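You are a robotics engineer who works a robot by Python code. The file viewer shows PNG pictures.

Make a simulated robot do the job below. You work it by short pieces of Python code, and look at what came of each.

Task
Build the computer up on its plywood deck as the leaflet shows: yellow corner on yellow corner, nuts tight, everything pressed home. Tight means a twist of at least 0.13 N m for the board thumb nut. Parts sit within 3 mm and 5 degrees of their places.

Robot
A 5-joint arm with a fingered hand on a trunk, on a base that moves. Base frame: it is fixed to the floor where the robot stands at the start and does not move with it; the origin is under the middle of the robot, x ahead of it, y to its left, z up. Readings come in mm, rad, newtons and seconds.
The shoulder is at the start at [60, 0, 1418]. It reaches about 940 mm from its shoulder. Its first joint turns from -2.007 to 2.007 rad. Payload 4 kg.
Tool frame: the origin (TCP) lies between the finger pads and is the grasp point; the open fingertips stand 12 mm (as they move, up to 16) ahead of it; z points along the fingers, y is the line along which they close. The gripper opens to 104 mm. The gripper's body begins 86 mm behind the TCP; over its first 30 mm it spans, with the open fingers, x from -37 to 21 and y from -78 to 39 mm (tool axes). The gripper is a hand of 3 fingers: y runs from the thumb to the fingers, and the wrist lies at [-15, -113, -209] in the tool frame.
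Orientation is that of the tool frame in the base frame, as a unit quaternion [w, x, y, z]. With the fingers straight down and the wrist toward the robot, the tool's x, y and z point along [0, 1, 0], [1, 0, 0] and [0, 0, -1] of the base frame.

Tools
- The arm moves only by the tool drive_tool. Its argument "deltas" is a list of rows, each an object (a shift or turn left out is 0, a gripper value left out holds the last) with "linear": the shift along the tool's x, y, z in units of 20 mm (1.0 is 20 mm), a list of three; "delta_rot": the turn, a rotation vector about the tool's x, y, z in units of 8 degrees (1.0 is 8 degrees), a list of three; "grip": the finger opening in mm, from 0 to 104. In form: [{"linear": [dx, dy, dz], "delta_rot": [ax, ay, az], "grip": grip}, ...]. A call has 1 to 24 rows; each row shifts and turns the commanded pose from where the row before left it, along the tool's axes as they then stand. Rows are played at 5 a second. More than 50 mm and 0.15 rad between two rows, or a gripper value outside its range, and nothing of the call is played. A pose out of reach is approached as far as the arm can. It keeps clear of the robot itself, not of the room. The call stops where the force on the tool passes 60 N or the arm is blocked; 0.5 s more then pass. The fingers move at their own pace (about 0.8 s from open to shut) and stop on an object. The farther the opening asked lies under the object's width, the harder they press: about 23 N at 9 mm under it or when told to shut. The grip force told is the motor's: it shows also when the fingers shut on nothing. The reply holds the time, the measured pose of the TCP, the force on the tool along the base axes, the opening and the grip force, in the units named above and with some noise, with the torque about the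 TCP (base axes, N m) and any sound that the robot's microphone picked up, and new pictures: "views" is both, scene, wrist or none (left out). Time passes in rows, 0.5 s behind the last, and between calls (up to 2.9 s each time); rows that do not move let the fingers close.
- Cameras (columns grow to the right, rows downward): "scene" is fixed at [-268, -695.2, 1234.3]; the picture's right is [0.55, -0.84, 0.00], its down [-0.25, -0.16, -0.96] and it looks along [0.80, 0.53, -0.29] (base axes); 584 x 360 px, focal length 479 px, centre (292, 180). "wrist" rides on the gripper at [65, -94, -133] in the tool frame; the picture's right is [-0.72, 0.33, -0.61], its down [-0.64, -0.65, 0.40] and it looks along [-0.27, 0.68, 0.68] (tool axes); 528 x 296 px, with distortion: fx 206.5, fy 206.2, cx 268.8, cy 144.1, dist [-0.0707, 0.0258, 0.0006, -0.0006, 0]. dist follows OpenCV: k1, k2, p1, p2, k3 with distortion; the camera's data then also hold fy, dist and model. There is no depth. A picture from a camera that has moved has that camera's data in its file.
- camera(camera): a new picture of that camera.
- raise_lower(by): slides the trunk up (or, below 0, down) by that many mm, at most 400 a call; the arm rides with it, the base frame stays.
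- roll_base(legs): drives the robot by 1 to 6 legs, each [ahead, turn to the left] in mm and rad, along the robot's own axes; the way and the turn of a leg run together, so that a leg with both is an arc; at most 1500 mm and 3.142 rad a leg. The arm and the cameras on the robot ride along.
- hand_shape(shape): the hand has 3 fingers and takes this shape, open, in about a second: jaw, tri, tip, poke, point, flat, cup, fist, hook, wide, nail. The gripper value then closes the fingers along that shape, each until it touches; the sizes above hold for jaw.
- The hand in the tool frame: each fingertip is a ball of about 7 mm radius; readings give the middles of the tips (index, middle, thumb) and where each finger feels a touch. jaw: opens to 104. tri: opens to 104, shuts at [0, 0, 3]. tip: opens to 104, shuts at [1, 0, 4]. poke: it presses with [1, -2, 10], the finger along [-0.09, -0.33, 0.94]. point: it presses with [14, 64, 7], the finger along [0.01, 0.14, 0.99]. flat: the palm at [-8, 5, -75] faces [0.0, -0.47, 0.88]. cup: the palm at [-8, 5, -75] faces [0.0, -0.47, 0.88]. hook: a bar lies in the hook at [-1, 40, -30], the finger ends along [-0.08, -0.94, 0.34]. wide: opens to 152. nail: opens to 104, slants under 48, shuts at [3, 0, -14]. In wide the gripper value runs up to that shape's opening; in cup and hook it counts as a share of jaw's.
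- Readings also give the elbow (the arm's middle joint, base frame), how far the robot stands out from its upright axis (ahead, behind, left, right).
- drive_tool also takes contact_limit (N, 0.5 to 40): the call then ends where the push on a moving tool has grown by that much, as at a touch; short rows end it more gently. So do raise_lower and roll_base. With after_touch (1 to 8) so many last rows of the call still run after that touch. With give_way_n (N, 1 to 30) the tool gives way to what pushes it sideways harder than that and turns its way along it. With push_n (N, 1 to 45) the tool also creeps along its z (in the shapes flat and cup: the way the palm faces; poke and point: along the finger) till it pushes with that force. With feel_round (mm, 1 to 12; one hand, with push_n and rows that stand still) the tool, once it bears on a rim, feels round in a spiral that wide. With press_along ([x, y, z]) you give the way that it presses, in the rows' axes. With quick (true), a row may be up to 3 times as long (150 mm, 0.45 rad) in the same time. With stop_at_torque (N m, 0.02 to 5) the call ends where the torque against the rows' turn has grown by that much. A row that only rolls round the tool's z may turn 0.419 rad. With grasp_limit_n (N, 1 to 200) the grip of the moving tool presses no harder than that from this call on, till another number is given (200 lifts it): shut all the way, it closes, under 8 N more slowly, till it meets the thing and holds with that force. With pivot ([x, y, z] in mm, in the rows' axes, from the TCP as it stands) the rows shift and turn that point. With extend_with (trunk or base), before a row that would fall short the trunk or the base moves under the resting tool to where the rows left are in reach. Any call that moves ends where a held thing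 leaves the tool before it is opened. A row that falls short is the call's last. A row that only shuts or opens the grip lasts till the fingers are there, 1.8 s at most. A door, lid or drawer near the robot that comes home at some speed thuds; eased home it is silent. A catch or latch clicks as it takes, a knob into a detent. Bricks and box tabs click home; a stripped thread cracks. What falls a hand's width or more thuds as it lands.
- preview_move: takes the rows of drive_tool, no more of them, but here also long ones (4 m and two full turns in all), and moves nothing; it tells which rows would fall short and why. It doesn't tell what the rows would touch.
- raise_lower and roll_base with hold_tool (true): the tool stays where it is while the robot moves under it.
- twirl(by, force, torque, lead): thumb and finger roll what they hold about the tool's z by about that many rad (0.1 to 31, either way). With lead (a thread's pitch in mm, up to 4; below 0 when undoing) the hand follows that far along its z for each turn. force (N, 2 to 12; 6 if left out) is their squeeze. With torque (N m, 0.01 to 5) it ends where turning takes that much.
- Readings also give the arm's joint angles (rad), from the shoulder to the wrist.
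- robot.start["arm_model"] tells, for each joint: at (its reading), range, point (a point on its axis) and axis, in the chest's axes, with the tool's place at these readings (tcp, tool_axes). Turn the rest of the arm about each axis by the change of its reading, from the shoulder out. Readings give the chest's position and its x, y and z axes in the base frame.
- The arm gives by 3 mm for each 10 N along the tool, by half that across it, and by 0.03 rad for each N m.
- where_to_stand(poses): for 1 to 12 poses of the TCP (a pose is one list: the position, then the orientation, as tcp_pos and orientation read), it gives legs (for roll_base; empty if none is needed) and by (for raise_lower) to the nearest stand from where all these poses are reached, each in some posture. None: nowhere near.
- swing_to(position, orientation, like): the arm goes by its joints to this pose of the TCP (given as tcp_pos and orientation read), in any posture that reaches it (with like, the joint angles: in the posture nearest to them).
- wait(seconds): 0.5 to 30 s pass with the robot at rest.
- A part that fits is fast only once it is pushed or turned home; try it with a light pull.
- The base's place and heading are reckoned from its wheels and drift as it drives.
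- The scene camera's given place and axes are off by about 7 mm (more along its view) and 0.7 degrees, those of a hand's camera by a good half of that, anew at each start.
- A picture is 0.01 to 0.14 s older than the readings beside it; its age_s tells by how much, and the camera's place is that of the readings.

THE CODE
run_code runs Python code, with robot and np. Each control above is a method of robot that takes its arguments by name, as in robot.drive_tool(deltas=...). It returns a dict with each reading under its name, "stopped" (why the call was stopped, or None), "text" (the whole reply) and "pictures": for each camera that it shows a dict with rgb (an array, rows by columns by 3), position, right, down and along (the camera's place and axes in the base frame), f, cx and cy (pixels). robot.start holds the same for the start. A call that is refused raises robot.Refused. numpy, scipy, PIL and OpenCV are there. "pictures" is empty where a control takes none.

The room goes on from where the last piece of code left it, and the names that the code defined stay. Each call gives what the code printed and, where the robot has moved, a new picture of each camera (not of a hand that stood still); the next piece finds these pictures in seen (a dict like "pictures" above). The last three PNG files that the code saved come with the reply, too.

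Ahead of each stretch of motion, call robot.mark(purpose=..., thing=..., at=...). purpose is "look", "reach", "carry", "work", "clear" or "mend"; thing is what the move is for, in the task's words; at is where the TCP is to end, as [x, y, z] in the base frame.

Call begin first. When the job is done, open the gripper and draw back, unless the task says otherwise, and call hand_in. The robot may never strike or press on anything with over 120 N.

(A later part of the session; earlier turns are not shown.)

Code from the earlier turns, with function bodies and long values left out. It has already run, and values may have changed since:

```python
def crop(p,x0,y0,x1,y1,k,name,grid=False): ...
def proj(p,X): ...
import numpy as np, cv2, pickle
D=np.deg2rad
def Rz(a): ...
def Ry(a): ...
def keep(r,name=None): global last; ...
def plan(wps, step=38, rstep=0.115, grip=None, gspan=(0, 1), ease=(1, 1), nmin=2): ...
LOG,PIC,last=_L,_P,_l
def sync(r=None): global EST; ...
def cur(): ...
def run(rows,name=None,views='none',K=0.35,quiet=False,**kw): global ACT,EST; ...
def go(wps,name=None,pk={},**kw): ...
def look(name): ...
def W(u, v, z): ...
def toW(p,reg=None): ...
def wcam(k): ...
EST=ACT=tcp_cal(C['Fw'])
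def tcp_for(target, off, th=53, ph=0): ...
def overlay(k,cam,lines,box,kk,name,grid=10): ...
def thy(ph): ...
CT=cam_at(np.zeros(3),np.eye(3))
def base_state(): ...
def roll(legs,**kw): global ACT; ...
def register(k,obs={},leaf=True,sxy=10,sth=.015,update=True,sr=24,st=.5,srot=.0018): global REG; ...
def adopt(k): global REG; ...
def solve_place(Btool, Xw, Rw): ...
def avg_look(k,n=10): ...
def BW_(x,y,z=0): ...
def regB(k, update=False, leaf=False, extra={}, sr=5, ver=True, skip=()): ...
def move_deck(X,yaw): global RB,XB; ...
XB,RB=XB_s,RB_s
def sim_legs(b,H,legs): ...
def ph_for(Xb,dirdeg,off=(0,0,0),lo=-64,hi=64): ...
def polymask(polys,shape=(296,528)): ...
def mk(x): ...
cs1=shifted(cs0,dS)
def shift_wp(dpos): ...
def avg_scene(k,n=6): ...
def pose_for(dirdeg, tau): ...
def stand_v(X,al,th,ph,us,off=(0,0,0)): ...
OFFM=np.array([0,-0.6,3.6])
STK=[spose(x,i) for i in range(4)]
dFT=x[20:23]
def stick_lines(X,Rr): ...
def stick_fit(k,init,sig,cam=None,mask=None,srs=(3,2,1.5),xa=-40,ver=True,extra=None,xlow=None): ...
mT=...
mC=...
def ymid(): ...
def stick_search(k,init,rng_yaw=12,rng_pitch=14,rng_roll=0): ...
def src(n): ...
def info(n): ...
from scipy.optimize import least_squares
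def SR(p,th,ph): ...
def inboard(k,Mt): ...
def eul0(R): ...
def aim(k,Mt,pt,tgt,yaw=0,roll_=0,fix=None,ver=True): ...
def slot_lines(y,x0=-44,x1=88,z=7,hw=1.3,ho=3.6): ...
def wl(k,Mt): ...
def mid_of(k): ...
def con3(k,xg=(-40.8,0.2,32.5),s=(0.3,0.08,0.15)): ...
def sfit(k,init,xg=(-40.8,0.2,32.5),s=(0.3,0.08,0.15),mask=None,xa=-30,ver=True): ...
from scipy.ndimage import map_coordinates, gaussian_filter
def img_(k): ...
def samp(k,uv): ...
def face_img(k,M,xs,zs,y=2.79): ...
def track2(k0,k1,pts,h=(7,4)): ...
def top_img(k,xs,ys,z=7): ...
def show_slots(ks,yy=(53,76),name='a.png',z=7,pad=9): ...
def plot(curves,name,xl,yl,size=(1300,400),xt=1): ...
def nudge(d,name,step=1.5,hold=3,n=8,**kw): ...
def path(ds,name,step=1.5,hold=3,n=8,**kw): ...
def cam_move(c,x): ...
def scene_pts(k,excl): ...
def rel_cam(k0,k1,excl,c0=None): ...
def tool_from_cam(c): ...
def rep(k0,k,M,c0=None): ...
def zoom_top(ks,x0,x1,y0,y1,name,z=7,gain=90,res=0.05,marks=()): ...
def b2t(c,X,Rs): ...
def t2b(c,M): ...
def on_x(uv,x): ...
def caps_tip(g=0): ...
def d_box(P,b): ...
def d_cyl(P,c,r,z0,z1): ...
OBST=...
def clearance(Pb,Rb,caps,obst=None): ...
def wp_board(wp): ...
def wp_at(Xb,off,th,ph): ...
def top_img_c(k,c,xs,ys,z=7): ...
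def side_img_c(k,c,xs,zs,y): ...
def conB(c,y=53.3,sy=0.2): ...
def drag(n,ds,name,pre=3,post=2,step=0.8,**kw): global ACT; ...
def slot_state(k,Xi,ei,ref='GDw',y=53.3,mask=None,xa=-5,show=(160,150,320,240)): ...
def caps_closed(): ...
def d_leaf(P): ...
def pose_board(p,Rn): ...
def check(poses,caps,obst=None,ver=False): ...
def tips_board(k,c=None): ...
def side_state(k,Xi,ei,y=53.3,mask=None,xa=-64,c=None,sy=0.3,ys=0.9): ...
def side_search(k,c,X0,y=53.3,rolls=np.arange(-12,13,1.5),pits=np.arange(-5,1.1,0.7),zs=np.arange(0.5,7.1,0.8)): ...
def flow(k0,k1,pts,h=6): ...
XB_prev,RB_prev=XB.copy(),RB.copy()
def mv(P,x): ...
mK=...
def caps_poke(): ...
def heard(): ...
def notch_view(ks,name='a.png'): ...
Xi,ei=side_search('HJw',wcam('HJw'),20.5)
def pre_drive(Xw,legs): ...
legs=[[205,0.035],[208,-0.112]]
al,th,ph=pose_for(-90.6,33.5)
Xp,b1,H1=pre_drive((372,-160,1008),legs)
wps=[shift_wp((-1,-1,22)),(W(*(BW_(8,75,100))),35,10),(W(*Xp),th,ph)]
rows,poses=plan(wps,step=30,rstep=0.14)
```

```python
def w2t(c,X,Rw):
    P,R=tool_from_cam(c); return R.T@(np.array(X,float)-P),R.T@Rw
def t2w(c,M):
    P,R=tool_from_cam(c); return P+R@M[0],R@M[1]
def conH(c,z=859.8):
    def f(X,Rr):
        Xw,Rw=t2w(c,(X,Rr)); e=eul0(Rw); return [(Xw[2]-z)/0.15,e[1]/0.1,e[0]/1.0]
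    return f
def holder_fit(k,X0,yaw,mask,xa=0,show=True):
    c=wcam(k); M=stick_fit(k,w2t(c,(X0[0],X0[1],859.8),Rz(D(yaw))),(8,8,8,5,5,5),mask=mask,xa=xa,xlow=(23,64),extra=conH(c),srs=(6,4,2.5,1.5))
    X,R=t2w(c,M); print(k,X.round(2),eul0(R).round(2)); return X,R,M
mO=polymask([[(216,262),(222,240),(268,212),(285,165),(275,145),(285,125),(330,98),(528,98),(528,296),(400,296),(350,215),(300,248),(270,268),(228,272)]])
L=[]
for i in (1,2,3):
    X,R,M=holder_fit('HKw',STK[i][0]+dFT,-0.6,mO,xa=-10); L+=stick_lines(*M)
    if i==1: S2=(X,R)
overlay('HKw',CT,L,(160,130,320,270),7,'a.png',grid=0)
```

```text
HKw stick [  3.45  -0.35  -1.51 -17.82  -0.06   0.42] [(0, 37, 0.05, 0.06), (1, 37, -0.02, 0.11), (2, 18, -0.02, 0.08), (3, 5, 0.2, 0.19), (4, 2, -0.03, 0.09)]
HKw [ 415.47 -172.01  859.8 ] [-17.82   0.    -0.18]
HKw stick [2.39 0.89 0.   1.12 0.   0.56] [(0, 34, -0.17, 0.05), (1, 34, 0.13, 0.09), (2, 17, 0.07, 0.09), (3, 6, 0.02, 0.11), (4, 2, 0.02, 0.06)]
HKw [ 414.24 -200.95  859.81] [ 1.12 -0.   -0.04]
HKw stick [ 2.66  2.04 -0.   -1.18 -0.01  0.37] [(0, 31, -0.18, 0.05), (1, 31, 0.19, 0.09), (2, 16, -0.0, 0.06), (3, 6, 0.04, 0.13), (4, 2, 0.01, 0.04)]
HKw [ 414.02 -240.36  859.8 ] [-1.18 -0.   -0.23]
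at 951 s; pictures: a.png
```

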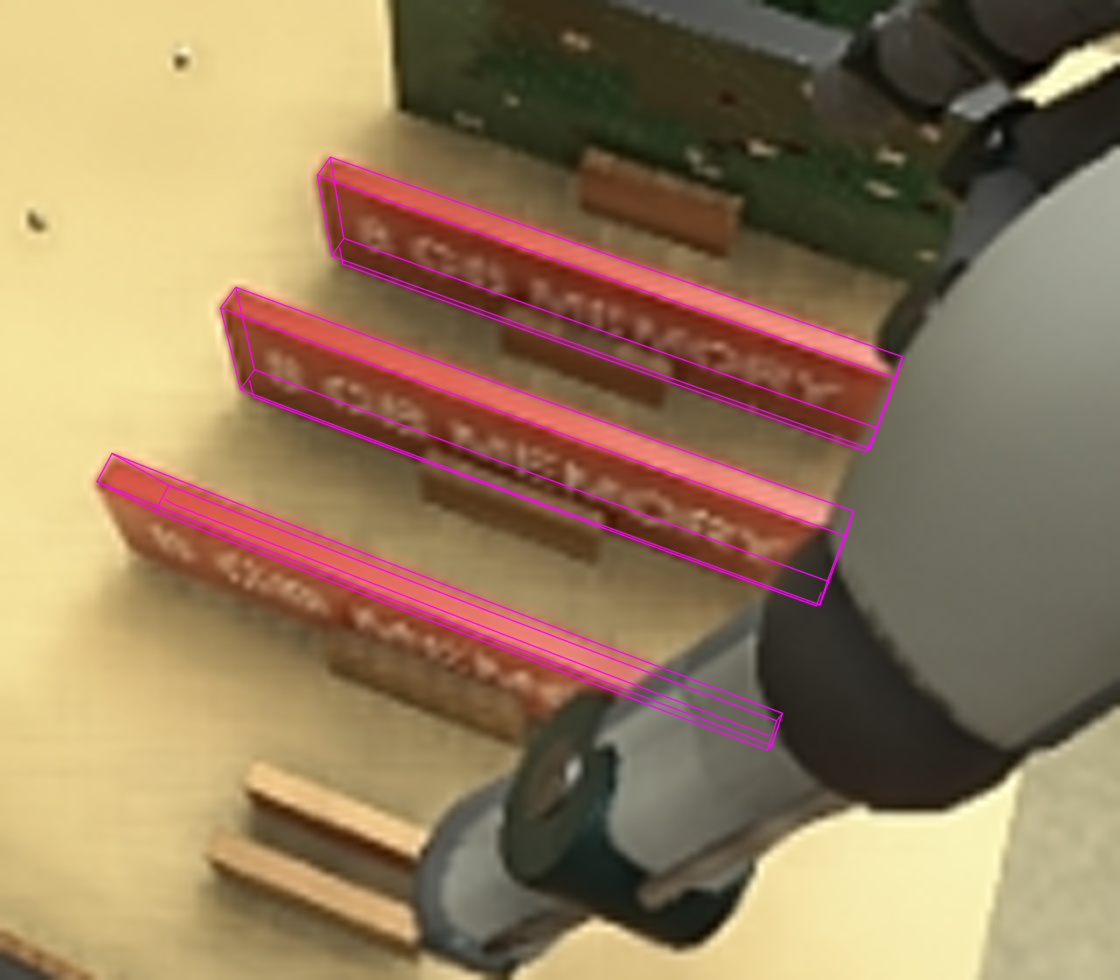

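```python
def holder_fit(k,X0,yaw,mask,xa=0,srs=(2.5,2,1.5)):
    c=wcam(k); M=stick_fit(k,w2t(c,(X0[0],X0[1],859.8),Rz(D(yaw))),(8,8,8,5,5,5),mask=mask,xa=xa,xlow=(23,64),extra=conH(c),srs=srs)
    X,R=t2w(c,M); print(k,X.round(2),eul0(R).round(2)); return X,R,M
X,R,M=holder_fit('HKw',STK[1][0]+dFT+[2.5,1.4,0],-0.2,mO,xa=0); S2=(X,R)
def grip_wp(S,xg,dz=0,zg=32.5,tau=None):
    X,R=S; yaw=eul0(R)[2]
    tgt=W(*(X+R@[xg,0,zg]+[0,0,dz]))
    ph=ph_for(tgt,-90+yaw,OFFM); th=thy(ph)
    return (tcp_for(tgt,OFFM,th,ph),th,ph)
w=grip_wp(S2,-14,22); print(toW(w[0]),w[1:], 'lean',np.rad2deg(np.arccos(-SR(*w)[2,2])))
rows,poses=plan([w],step=22,rstep=0.06,grip=20,gspan=(0,0.7)); print(len(rows),[round(r.get('grip',-1)) for r in rows])
run(rows,'HL',grasp_limit_n=8); avg_look('HLw',6)
X,R,M=holder_fit('HLw',S2[0],eul0(S2[1])[2],mT,xa=-5)
overlay('HLw',CT,stick_lines(*M),(150,130,330,270),7,'a.png',grid=0)
```

```text
HKw stick [-0.09  1.06  0.   -0.52 -0.   -0.12] [(0, 32, -0.07, 0.08), (1, 32, 0.09, 0.09), (2, 18, -0.01, 0.07), (3, 6, 0.0, 0.19), (4, 2, 0.03, 0.04)]
HKw [ 414.46 -160.21  859.8 ] [-0.52 -0.   -0.32]
[ 398.437 -160.426  917.282] (41.40890787328495, 48.35004481951152) lean 34.0902867942026
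6 [74, 57, 40, 23, 20, 20]
t 954.4 az,th,ph [-53.6  41.7  48.4] F [-0.8  0.1  0. ] M [ 0.022 -0.001  0.03 ] gap 22.3 gf 0.0 
   | stops so far: 3
   rows 6 est [ 398.5 -160.5  917.4] meas-cmd [ 0.  -0.3  0.3] [0.19 0.11 0.01] tips [[-0.2, 16.5, 3.8], [-9.2, -3.4, -47.2], [0.4, -18.9, 3.0]]
HLw stick [-0.71  0.18 -0.   -1.72 -0.    0.16] [(0, 45, -0.13, 0.06), (1, 43, 0.12, 0.09), (2, 24, -0.0, 0.09), (3, 9, 0.02, 0.1), (4, 2, -0.07, 0.02)]
HLw [ 413.75 -160.85  859.81] [-1.72 -0.   -0.15]
at 954 s; pictures: scene, wrist, a.png
```

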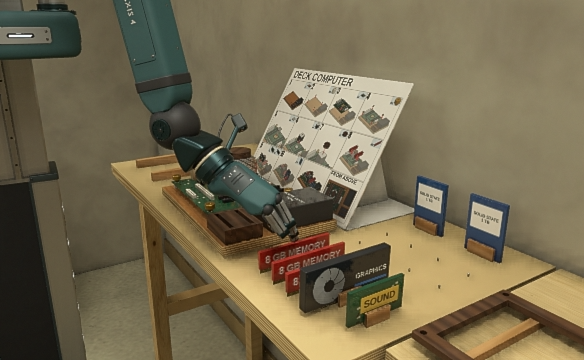

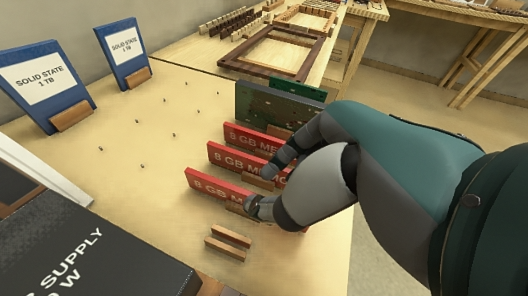

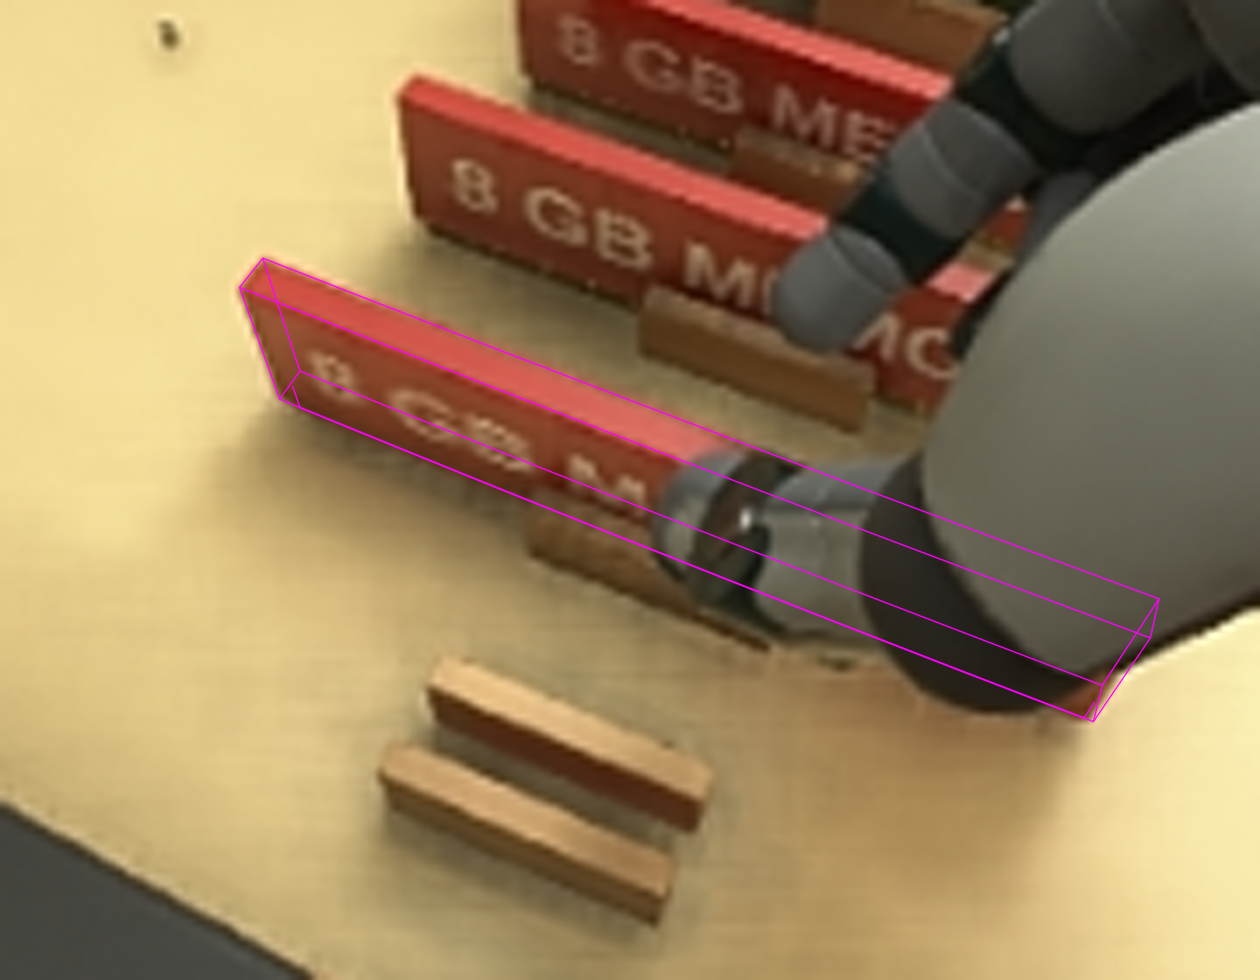

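```python
S2=(X,R)
w=grip_wp(S2,-14,0,32.7)
rows,poses=plan([w],step=8,rstep=0.06,grip=13,gspan=(0.3,1))
run(list(rows)+[dict(grip=0.),dict(linear=[0,0,0])],'HM',grasp_limit_n=8); avg_look('HMw',8)
X,R,M2a=holder_fit('HMw',S2[0],eul0(S2[1])[2],mC,xa=-2)
xg2=M2a[1].T@(mid_of('HMw')-M2a[0]); print('mid in stick',xg2.round(2))
overlay('HMw',CT,stick_lines(*M2a),(150,130,330,270),7,'a.png',grid=0)
```

```text
t 956.8 az,th,ph [-53.6  41.8  48.4] F [ 0.9 -0.5  1. ] M [-0.03  0.02 -0.04] gap 4.2 gf 7.7 
   | mean force: [-0.17, -0.45, 0.6]
   | touch: [[0.7, 3.3, 4.1], -, [1.7, -3.6, 1.9]]
   | stops so far: 3
   rows 7 est [ 397.9 -160.4  895.3] meas-cmd [ 0.3  0.2 -0.6] [ 0.2  -0.1  -0.15] tips [[2.0, 7.0, 4.6], [-8.7, -4.6, -51.3], [0.2, -9.5, 2.9]]
HMw stick [-0.08  0.76 -0.08 -4.53 -0.03  0.73] [(0, 47, -0.16, 0.07), (1, 47, 0.13, 0.09), (2, 24, 0.01, 0.07), (3, 11, 0.02, 0.11), (4, 3, 0.07, 0.08)]
HMw [ 413.69 -162.04  859.82] [-4.53 -0.    0.58]
mid in stick [-12.8    0.43  33.1 ]
at 957 s; pictures: scene, wrist, a.png
```

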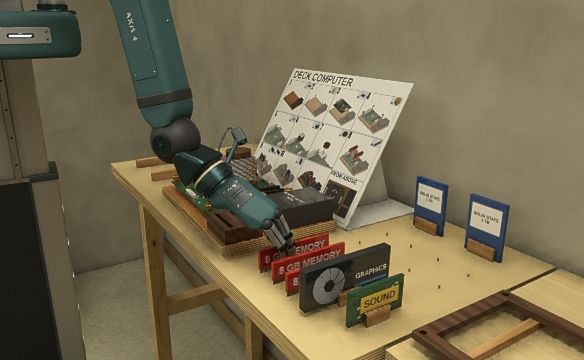

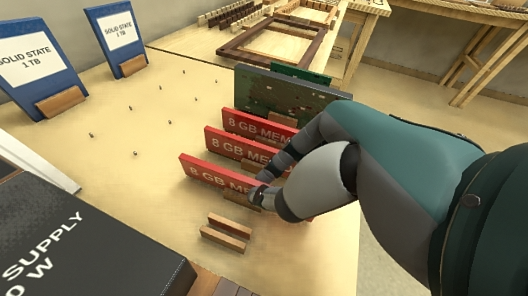

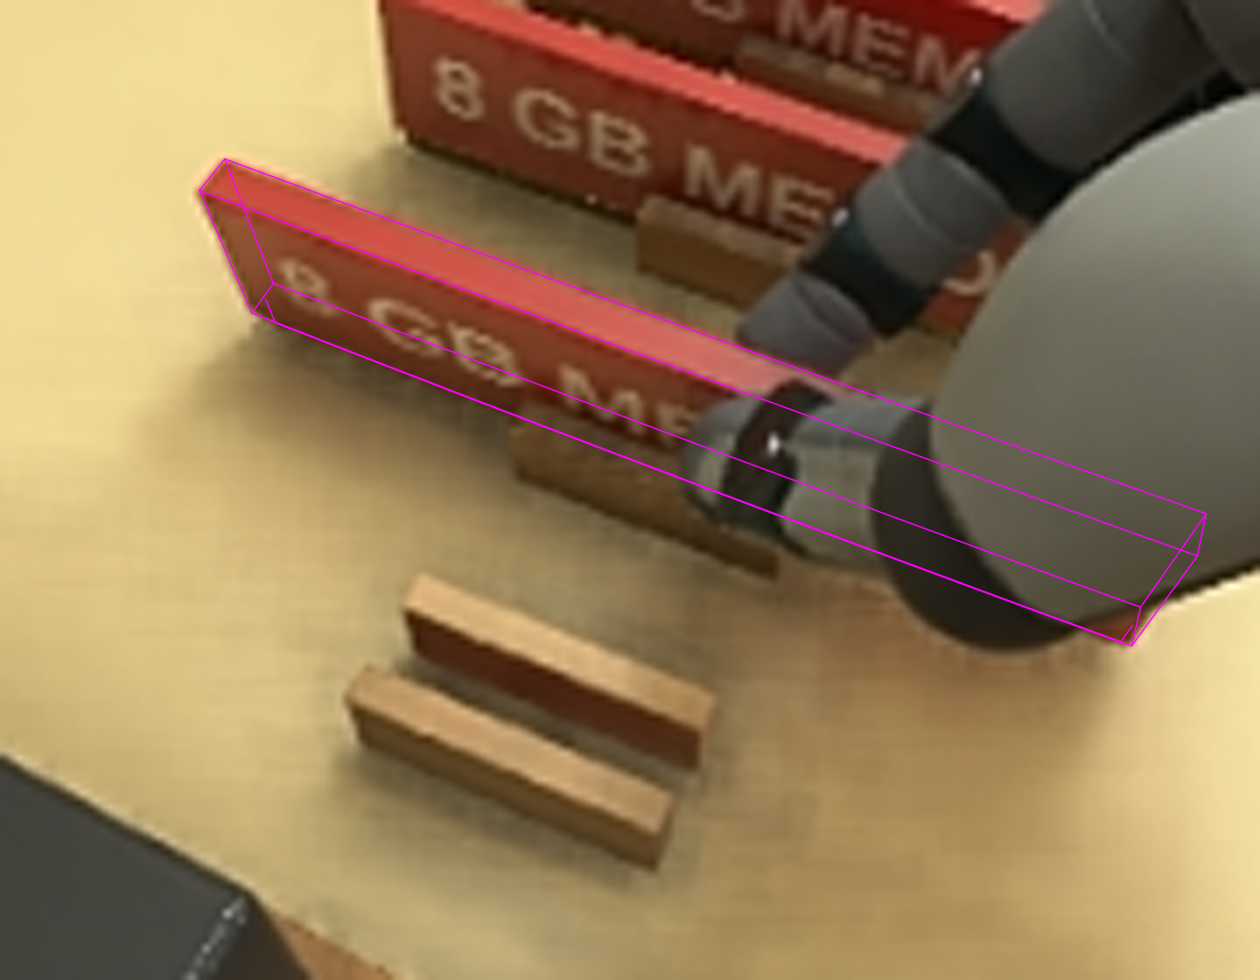

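```python
robot.mark(purpose='carry',thing='memory stick',at=[float(x) for x in W(*BW_(5,76.25,38))])
an=cur()[2]; th0,ph0=np.rad2deg(an[1]),np.rad2deg(an[2]); P0=toW(cur()[0])
go([(W(*(P0+[0,0,20])),th0,ph0),(W(*(P0+[3,0,60])),th0,ph0),(W(*(P0+[18,0,128])),th0-0.8,ph0+1.5)],'HN',pk=dict(step=22,rstep=0.06,ease=(1,1)))
avg_look('HNw',10); avg_scene('HNs',6)
XG=np.array([-12.8,0,33.1]); xg2=(-12.8,0.2,33.1)
def search2(k,init,xg,ry=np.arange(-12,12.1,1),rp=np.arange(-10,10.1,1),x0=5):
    im=img_(k); s_=im[...,0]-im[...,1]; xs=np.linspace(x0,62,20); best=(-1e9,)
    m=mid_of(k); xg=np.array(xg)
    def val(y,z,X,R):
        uv=proj(CT,X+np.c_[xs,np.full(20,y),np.full(20,z)]@R.T); return map_coordinates(s_,[uv[:,1],uv[:,0]],order=1,mode='nearest').mean()
    def valp(P,X,R):
        uv=proj(CT,X+np.array(P,float)@R.T); return map_coordinates(s_,[uv[:,1],uv[:,0]],order=1,mode='nearest').mean()
    for a in ry:
        for b in rp:
            R=init[1]@Rz(D(a))@Ry(D(b)); X=m-R@xg
            s=2*val(0,37.2,X,R)-val(-5.3,37.2,X,R)-val(2.8,33,X,R)+0.7*(valp([[64.5,0,37.2],[64.5,2.8,30],[64.5,2.8,15]],X,R)-valp([[68,0,37.2],[68,2.8,30],[68,2.8,15]],X,R))
            if s>best[0]: best=(s,a,b,X,R)
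    print('search',np.round(best[:3],1)); return best[3],best[4]
M2=sfit('HNw',search2('HNw',M2a,xg2),xg=xg2,xa=-2)
print(eul0(t2w(wcam('HNw'),M2)[1]))
overlay('HNw',CT,stick_lines(*M2),(150,130,330,240),7,'a.png',grid=0)
uv=proj(wcam('HNs') if False else cs1,t2w(wcam('HNw'),M2)[0]); print(uv)
x,y=int(uv[0]),int(uv[1]); crop(PIC['HNs'],x-45,y-35,x+45,y+15,14,'b.png')
```

```text
t 958.9 az,th,ph [-52.3  40.6  49.6] F [-0.3 -0.  -0.6] M [-0.029 -0.034  0.05 ] gap 3.8 gf 7.8 
   | touch: [[0.6, 2.9, 3.6], -, [0.8, -3.9, 2.2]]
   | stops so far: 3
   rows 8 est [ 416.1 -160.4 1023.2] meas-cmd [ 0.6 -0.2 -0.4] [-0.22 -0.01  0.15] tips [[2.0, 7.0, 4.6], [-8.9, -3.1, -59.3], [0.2, -10.5, 2.6]]
search [188.2   3.    2. ]
HNw stick [-0.13 -0.17  0.32  0.67 -0.79  0.47] [(0, 47, -0.16, 0.07), (1, 48, 0.08, 0.11), (2, 34, 0.08, 0.29), (3, 11, 0.07, 0.11), (4, 3, -0.14, 0.02)]
   mid [-12.67   0.36  32.78] obj [  -1.25 -306.92   93.56] [-3.92 -0.17  6.93] front [ -66.76 -314.89   93.64] rear [  64.27 -298.96   93.48]
[-3.923  0.07   4.261]
[304.435 184.912]
at 959 s; pictures: scene, wrist, a.png, b.png
```

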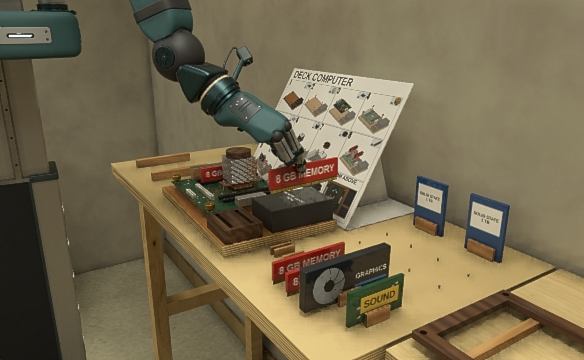

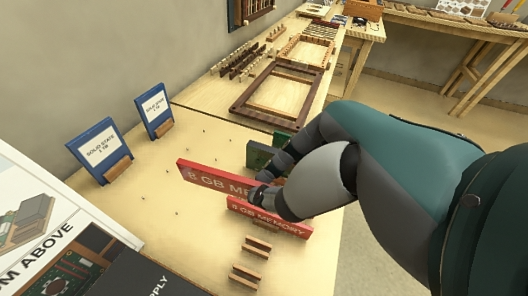

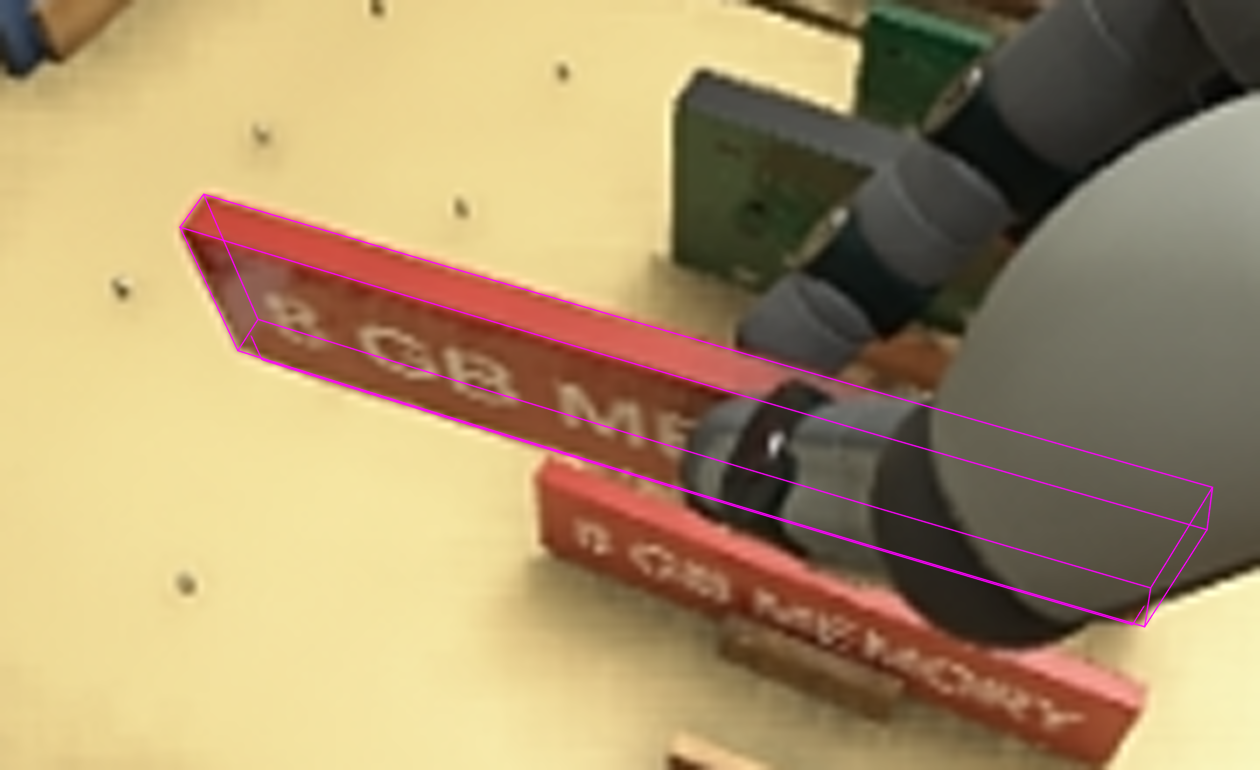

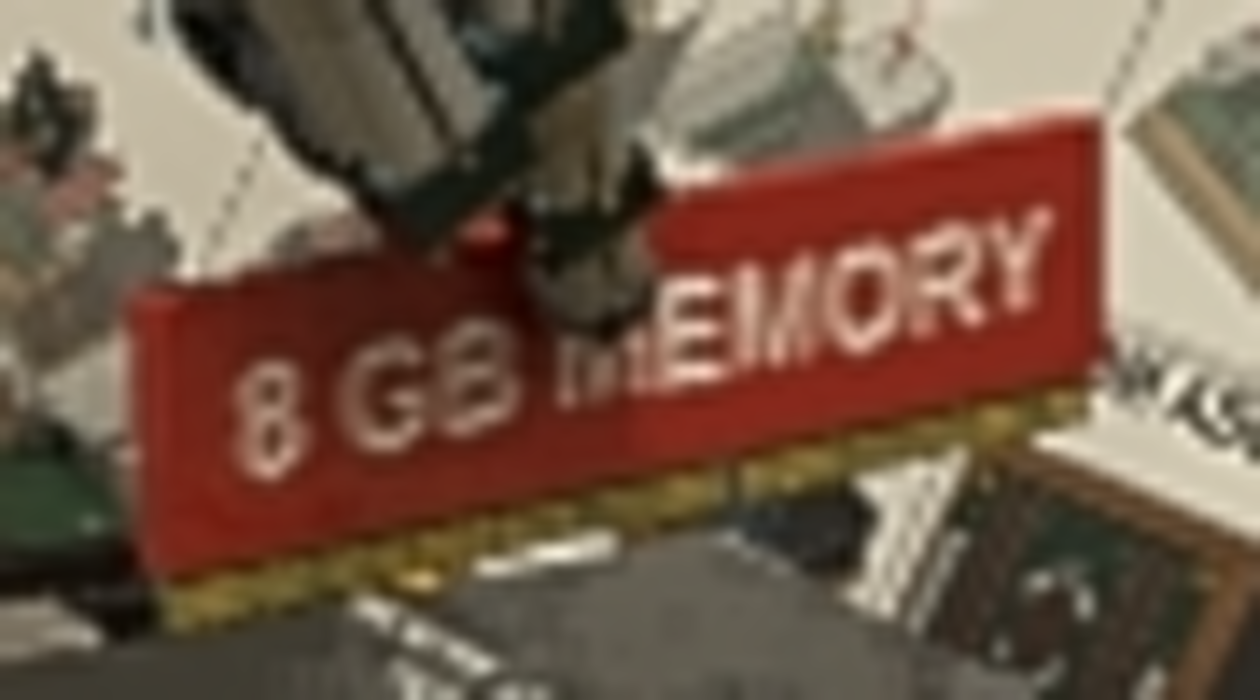

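```python
for pit in (1,2,3,4):
    out=solve_place(M2,BW_(21,76.25,9),RB@Ry(D(-pit)))
    print(pit,[np.round(o,1) for o in out[1:]], toW(out[0]).round(1))
print(base_state())
```

```text
1 [np.float64(43.4), np.float64(53.8), np.float64(-56.5), np.float64(287.5), np.float64(-470.3)] [455.5 220.8 938.3]
2 [np.float64(42.8), np.float64(54.9), np.float64(-55.7), np.float64(282.5), np.float64(-454.5)] [454.9 220.9 938. ]
3 [np.float64(42.2), np.float64(56.0), np.float64(-55.0), np.float64(277.6), np.float64(-439.7)] [454.3 220.9 937.7]
4 [np.float64(41.5), np.float64(57.1), np.float64(-54.3), np.float64(272.9), np.float64(-425.8)] [453.7 220.9 937.4]
(array([  7.989, 374.581]), np.float64(-1.643000322395716))
at 959 s; pictures: none, as the robot has not moved
```

```python
roll([[-445,0]])
look('HO'); avg_look('HOw',6)
regB('HOw',update=True,leaf=True); adopt('HOw'); ACT=EST
M2=sfit('HOw',search2('HOw',M2,xg2),xg=xg2,xa=-2)
wp=aim('HOw',M2,(-66,0,0),(-44.8,76.25,14))
overlay('HOw',wcam('HOw'),wl('HOw',M2)+slot_lines(76.25),(130,110,330,270),6,'a.png',grid=0)
```

```text
t 961.6 az,th,ph [-52.5  40.5  49.6] F [-0.3 -0.  -1.1] M [-0.004  0.009 -0.04 ] gap 3.8 gf 7.4 
   | touch: [[1.2, 3.7, 3.9], -, [0.7, -3.7, 2.6]]
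   | stops so far: 3
   base [ 42.2 814.6] H -94.24 shoulder [  37.5  754.7 1357.4] tcp [ 449.8  278.2 1022.5] [553.0, 286.0, 461.0, 326.0]
regB few 1
regB 2 of 1 reg HOw leaf 90 drift [-0.6 -2.5] 0.14 extra [-0.04  0.25  0.22] [ 1.5 -0.4  0.4] rms 0.11    tcp [ 449.   279.7 1022.5] shoulder [  37.5  754.7 1357.4] H -94.24
tcp [ 448.9  279.9 1022. ] dz -0.5
search [166.2  -1.    1. ]
HOw stick [-0.    0.04 -0.07  1.06 -0.18  0.19] [(0, 46, -0.07, 0.13), (1, 47, 0.08, 0.11), (2, 34, 0.0, 0.17), (3, 11, -0.0, 0.14), (4, 2, 0.03, 0.03)]
   mid [-12.8    0.16  33.16] obj [ 11.19 134.16  91.82] [-3.03  0.66  5.77] front [-54.48 127.55  92.75] rear [ 76.85 140.77  90.88]
aim tcp [454.9 221.3 945.8] d [  6.  -58.6 -76.7] th,ph [41.6 54.4] obj [21.2 76.2 15.7] [ 0.   -1.51 -0.  ] res 0.0
at 962 s; pictures: scene, wrist, a.png
```

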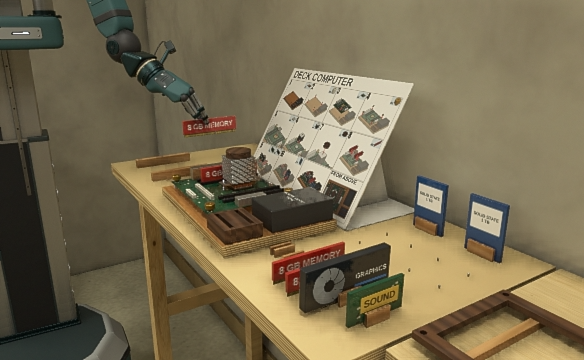

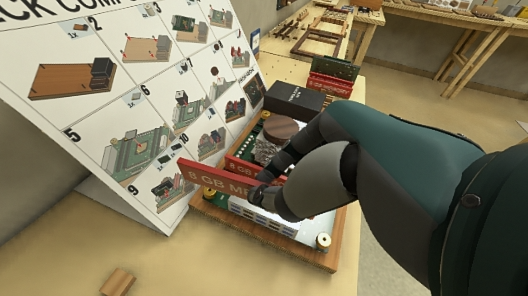

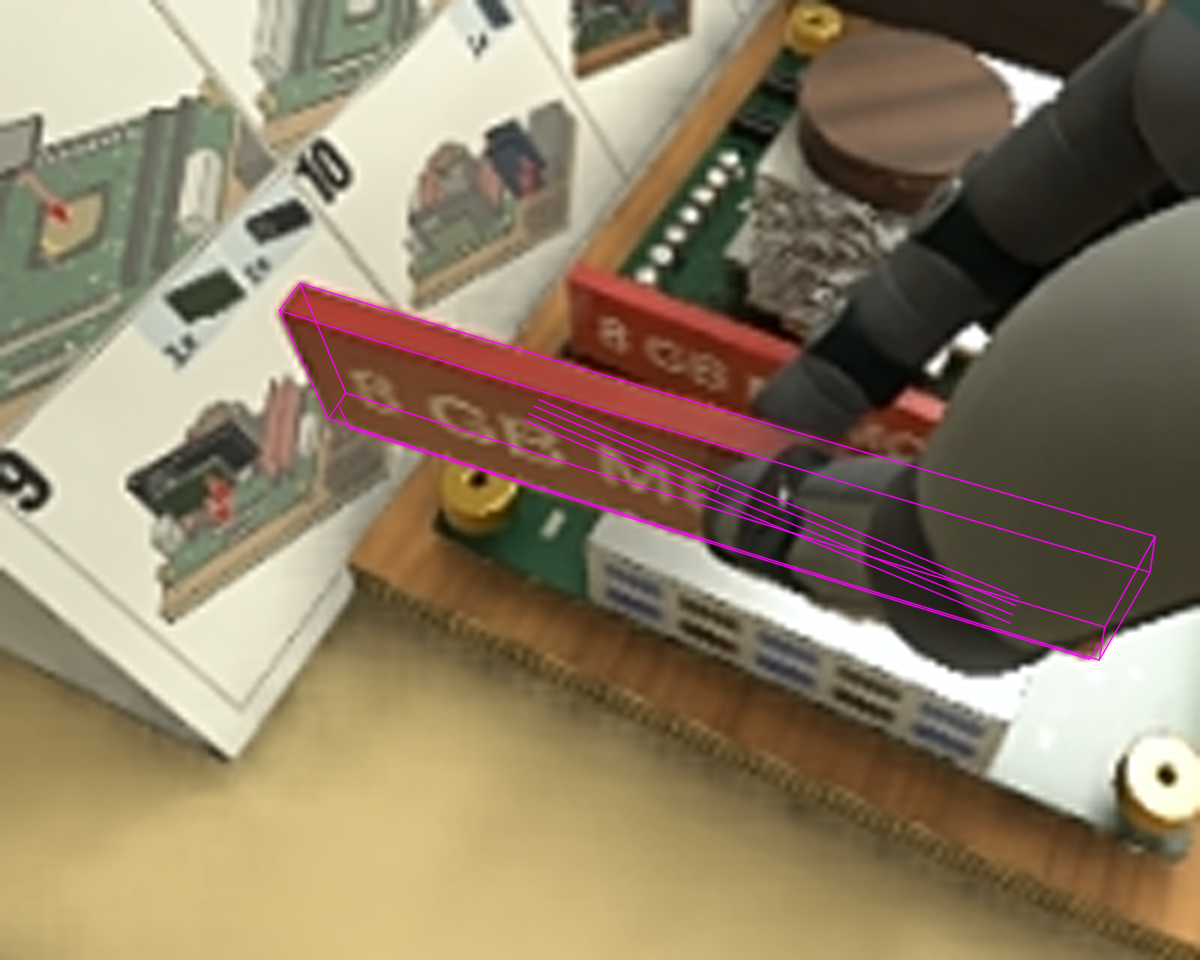

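```python
wp0=aim('HOw',M2,(-66,0,0),(-44.8,80,46))
OB3=dict(OBST); OB3['stick1']=lambda P:d_box(P,(-44.3,87,50.4,56.1,0,38.9))
rows,poses=plan([wp0,wp],step=20,rstep=0.06); check(poses,caps_tip(),OB3)
run(rows,'HP'); avg_look('HPw',10)
regB('HPw',update=True,leaf=True)
M2=sfit('HPw',search2('HPw',M2,xg2),xg=xg2,xa=-2)
overlay('HPw',wcam('HPw'),wl('HPw',M2)+slot_lines(76.25),(150,130,330,250),7,'a.png',grid=0)
zoom_top(('HPw',),-5,95,66,86,'b.png',res=0.075,marks=[(33.5,76.25),(88,76.25)])
```

```text
aim tcp [454.9 225.1 978. ] d [  6.  -54.8 -44.5] th,ph [41.5 54.7] obj [21.2 80.  48. ] [ 0.   -1.76 -0.  ] res 0.0
clearance {'sink': (14.8, 2, 6), 'fan': (23.8, 2, 6), 'port': (16.9, 5, 6), 'leaf': (133.1, 0, 6), 'stick1': (8.2, 0, 6)}
t 963.4 az,th,ph [-55.3  41.7  54.3] F [ 0.8 -0.  -0.1] M [-0.041 -0.006  0.01 ] gap 2.7 gf 7.9 
   | touch: [[1.9, 2.3, 4.9], -, [0.6, -3.5, 2.7]]
   | stops so far: 3
   rows 7 est [455.  221.7 945.7] meas-cmd [ 0.4  1.2 -0.4] [-0.04  0.15  0.01] tips [[1.0, 8.0, 3.9], [-8.9, -3.1, -59.3], [2.1, -9.0, 3.0]]
regB 3 of 4 reg HPw leaf 58 drift [0.  0.1] -0.0 extra [ 0.01 -0.11 -0.12] [ 0.7 -0.3  0.3] rms 0.17    tcp [455.  222.7 945.7] shoulder [  39.9  760.6 1356.5] H -94.53
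search [160.2  -4.    0. ]
HPw stick [-0.07  0.04 -0.08  6.72  0.09 -0.07] [(0, 45, -0.2, 0.12), (1, 46, 0.19, 0.11), (2, 39, -0.0, 0.16), (3, 11, -0.04, 0.17), (4, 2, -0.03, 0.03)]
   mid [-12.73   0.17  33.17] obj [21.14 80.   16.76] [ 6.72 -1.65 -4.1 ] front [-44.67  84.82  15.15] rear [86.94 75.17 18.38]
at 963 s; pictures: scene, wrist, a.png, b.png
```

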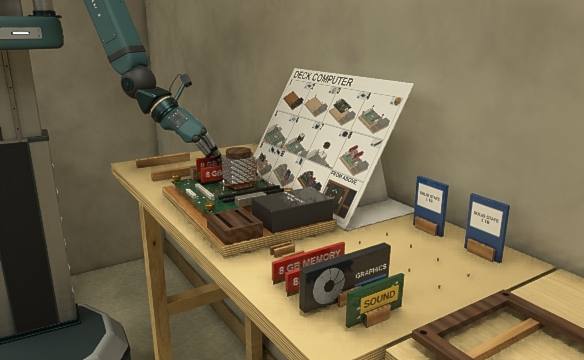

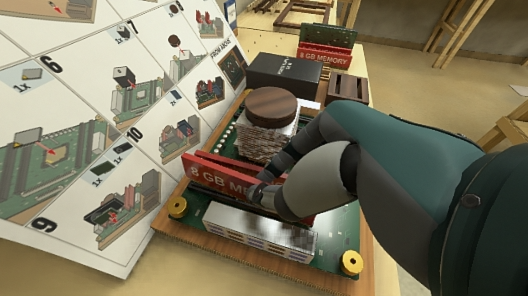

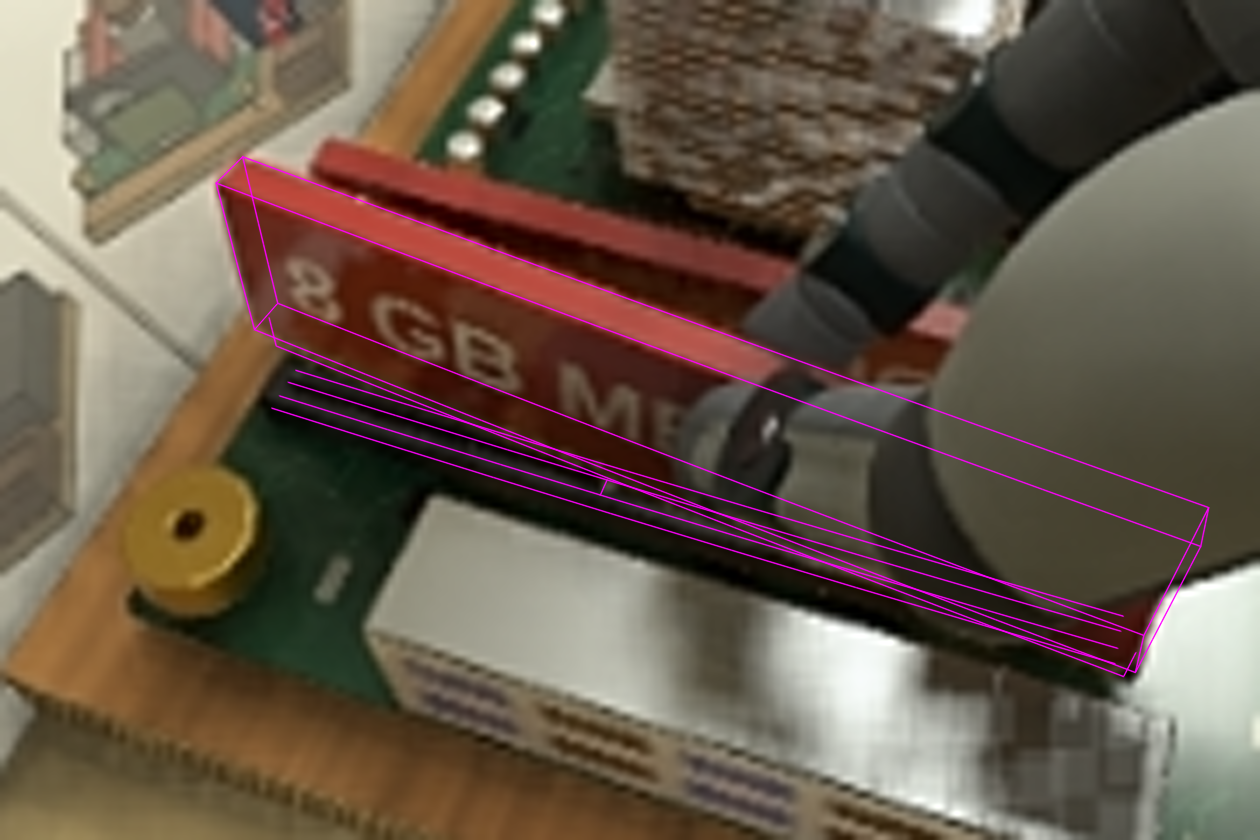

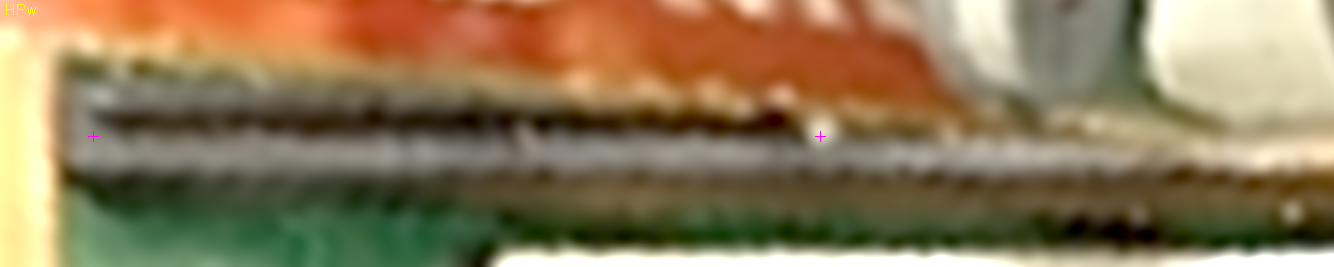

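```python
def bcam(c,Xb=None,Rb=None):
    Xb=XB if Xb is None else Xb; Rb=RB if Rb is None else Rb
    d=dict(c); d['position']=Rb.T@(c['position']-Xb)
    for a in ('right','down','along'): d[a]=Rb.T@c[a]
    return d
BC={'GBw':bcam(wcam('GBw'),XB_prev,RB_prev),'GAw':bcam(wcam('GAw'),XB_prev,RB_prev),'GDw':bcam(wcam('GDw'),XB_prev,RB_prev)}
def bpatch(k,bc,cen,h,res=0.25,d=(0,0)):
    gx,gy=np.meshgrid(np.arange(-h[0],h[0]+1e-6,res),np.arange(-h[1],h[1]+1e-6,res))
    P=np.stack([cen[0]+d[0]+gx,cen[1]+d[1]+gy,np.full_like(gx,cen[2])],-1).reshape(-1,3)
    return samp(k,proj(bc,P).reshape(gx.shape+(2,)))
def bmatch(kr,k,bc,cen,h,sr=2.5,res=0.25):
    def pre(I):
        g=np.log(np.clip(I,1,255).mean(-1)+15); return (gaussian_filter(g,1)-gaussian_filter(g,10)).astype(np.float32)
    n=int(sr/res); A=pre(bpatch(kr,BC[kr],cen,(h[0]+sr,h[1]+sr),res))[n:-n,n:-n]; B=pre(bpatch(k,bc,cen,(h[0]+sr,h[1]+sr),res))
    r=cv2.matchTemplate(B,A,cv2.TM_CCOEFF_NORMED); j,i=np.unravel_index(r.argmax(),r.shape)
    def sp(a,b,c_): 
        dd=a-2*b+c_; return 0 if dd>=0 else 0.5*(a-c_)/dd
    di=sp(r[j,i-1],r[j,i],r[j,i+1]) if 0<i<r.shape[1]-1 else 0; dj=sp(r[j-1,i],r[j,i],r[j+1,i]) if 0<j<r.shape[0]-1 else 0
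    return np.array([(i+di-n)*res,(j+dj-n)*res]),float(r.max())
FE_L=[('nutBL',(85,104,14.4),(10,10),'xy'),('nutFL',(-85,104,14.4),(10,10),'xy'),('l0',(68.6,100,0),(5,5),'xy'),('end76',(87,78,7),(6,4),'xy'),
      ('g76a',(68,77.5,7),(8,3),'y'),('g76b',(48,78.5,7),(6,2.2),'y'),('key76',(33.4,77,7),(3,2),'x'),('portB',(50,103,27.5),(4,12),'x'),('portBy',(38,93,27.5),(8,3),'y'),('portF',(-50,103,27.5),(4,9),'x'),
      ('caps',(86,20,9),(6,14),'xy'),('fan',(22,0,82.5),(27,27),'xy')]
def board_fit(k,kr,FE,ver=True,thr=0.6,use=None):
    bc=bcam(wcam(k)); A=[];b=[]
    for n,cen,h,ax in FE:
        d,q=bmatch(kr,k,bc,cen,h)
        if ver: print('  ',n,d.round(2),round(q,2))
        if q<thr or (use is not None and n not in use): continue
        if 'x' in ax: A.append([1,0,-cen[1]*np.pi/180]); b.append(d[0])
        if 'y' in ax: A.append([0,1,cen[0]*np.pi/180]); b.append(d[1])
    A=np.array(A);b=np.array(b)
    s=least_squares(lambda x:np.r_[A@x-b,x[2]*0.3],np.zeros(3),loss='soft_l1',f_scale=0.15)
    print('board shift',s.x.round(2),'res',s.fun[:-1].round(2)); return s.x
board_fit('HPw','GBw',FE_L)
```

```text
nutBL [ 0.53 -1.42] 0.91
   nutFL [ 1.   -0.63] 0.8
   l0 [-0.31 -1.11] 0.64
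   end76 [-0.03 -0.97] 0.89
   g76a [ 0.83 -1.07] 0.93
   g76b [ 1.04 -1.07] 0.94
   key76 [-0.09 -0.51] 0.79
   portB [-0.32 -1.06] 0.69
   portBy [-2.5  -1.03] 0.89
   portF [0.34 0.5 ] 0.63
   caps [ 0.37 -0.69] 0.69
   fan [ 0.01 -0.07] 0.52
board shift [-0.04 -0.9  -0.13] res [-0.33  0.33 -0.8  -0.07  0.5   0.05  0.17 -0.13  0.02  0.06  0.23  0.52  0.04 -0.14 -0.36 -0.4 ]
at 963 s; pictures: none, as the robot has not moved
```

```python
def yawB(): return np.rad2deg(np.arctan2(RB[1,0],RB[0,0]))
def deck_shift(x): move_deck(XB+RB@np.array([x[0],x[1],0]),yawB()+x[2])
deck_shift((-0.04,-0.92,-0.14))
M2=sfit('HPw',M2,xg=xg2,xa=-2)
wp=aim('HPw',M2,(-66,0,0),(-45.0,76.25,10))
wp=aim('HPw',M2,(-66,0,0),(-45.0,76.25,10),roll_=2.5)
```

```text
HPw stick [ 0.01  0.01 -0.02  0.11  0.01 -0.02] [(0, 45, -0.2, 0.12), (1, 46, 0.19, 0.11), (2, 40, 0.01, 0.18), (3, 11, -0.03, 0.17), (4, 2, -0.03, 0.03)]
   mid [-12.74   0.16  33.18] obj [20.99 81.04 16.75] [ 6.84 -1.63 -3.99] front [-44.82  85.73  15.15] rear [86.81 76.35 18.35]
aim tcp [455.6 220.9 940.3] d [ 0.6 -1.8 -5.4] th,ph [36.7 48.1] obj [21.  76.2 10.9] [-0.   -0.78  0.  ] res 0.0
aim tcp [456.7 219.3 938.6] d [ 1.6 -3.4 -7.1] th,ph [39.8 48.1] obj [21.  76.2  8.7] [ 2.5   1.11 -0.02] res 0.0
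at 963 s; pictures: none, as the robot has not moved
```

```python
wp=aim('HPw',M2,(-66,0,0),(-45.0,76.25,12),roll_=-1.3)
go([wp],'HQ',pk=dict(step=4,rstep=0.035)); avg_look('HQw',10)
def local_reg(k,kr,FE,use=None,ver=False):
    register(k,update=False) if False else None
    import io,contextlib
    with contextlib.redirect_stdout(io.StringIO()): register(k,update=False)
    x=board_fit(k,kr,FE,ver=ver,use=use)
    # put the shift into the picture's camera, leave the deck model alone
    c=wcam(k); Rr=Rz(D(-x[2])); f=dict(c)
    f['position']=XB+Rr@(c['position']-XB-RB@[x[0],x[1],0])
    for a in ('right','down','along'): f[a]=Rr@c[a]
    return f
print(PIC['HPw']['fix'].keys() if isinstance(PIC['HPw']['fix'],dict) else PIC['HPw']['fix'])
c=local_reg('HQw','GBw',FE_L,ver=True)
M2=sfit('HQw',search2('HQw',M2,xg2),xg=xg2,xa=-2)
overlay('HQw',wcam('HQw'),wl('HQw',M2)+slot_lines(76.25),(150,130,330,250),7,'a.png',grid=0)
zoom_top(('HQw',),-5,95,66,86,'b.png',res=0.075,marks=[(33.5,76.25),(88,76.25)])
```

```text
aim tcp [455.  221.7 943.2] d [-0.1 -1.  -2.5] th,ph [35.  48.1] obj [21.  76.2 14.1] [-1.3  -1.82 -0.02] res 0.0
t 964.9 az,th,ph [-55.5  35.2  48.2] F [-0.4  0.8 -0.1] M [ 0.004 -0.009 -0.03 ] gap 3.1 gf 8.2 
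   | touch: [[2.0, 2.9, 4.5], -, [1.5, -3.2, 3.4]]
   | stops so far: 3
   rows 6 est [455.3 221.6 942.8] meas-cmd [ 1.  -0.3 -1. ] [ 0.08 -0.02 -0.06] tips [[1.9, 7.8, 4.0], [-8.9, -3.1, -59.3], [2.1, -9.0, 3.0]]
dict_keys(['f', 'fy', 'cx', 'cy', 'dist', 'position', 'right', 'down', 'along', 'rgb'])
   nutBL [ 0.17 -0.34] 0.88
   nutFL [ 0.38 -0.02] 0.76
   l0 [-0.54 -0.04] 0.35
   end76 [-0.4  0.1] 0.91
   g76a [-1.49 -0.04] 0.89
   g76b [-1.35 -0.17] 0.88
   key76 [-0.33  0.2 ] 0.91
   portB [-0.87 -0.11] 0.58
   portBy [-0.16  0.08] 0.85
   portF [-2.5 -2.5] 0.22
   caps [0.13 1.  ] 0.65
   fan [0.53 0.59] 0.41
board shift [ 0.07 -0.01  0.01] res [-0.12  0.35 -0.32  0.01  0.46 -0.1   0.04  0.17  0.39 -0.08 -0.06 -0.99]
search [162.8   1.    1. ]
HQw stick [-0.01  0.11 -0.2  -0.17 -0.82  0.12] [(0, 45, -0.24, 0.07), (1, 46, 0.25, 0.09), (2, 39, -0.09, 0.27), (3, 12, -0.03, 0.1), (4, 2, 0.12, 0.02)]
   mid [-12.78   0.09  33.3 ] obj [21.18 75.44 13.84] [-1.36 -1.63  1.08] front [-44.78  74.17  11.98] rear [87.14 76.71 15.7 ]
at 965 s; pictures: scene, wrist, a.png, b.png
```

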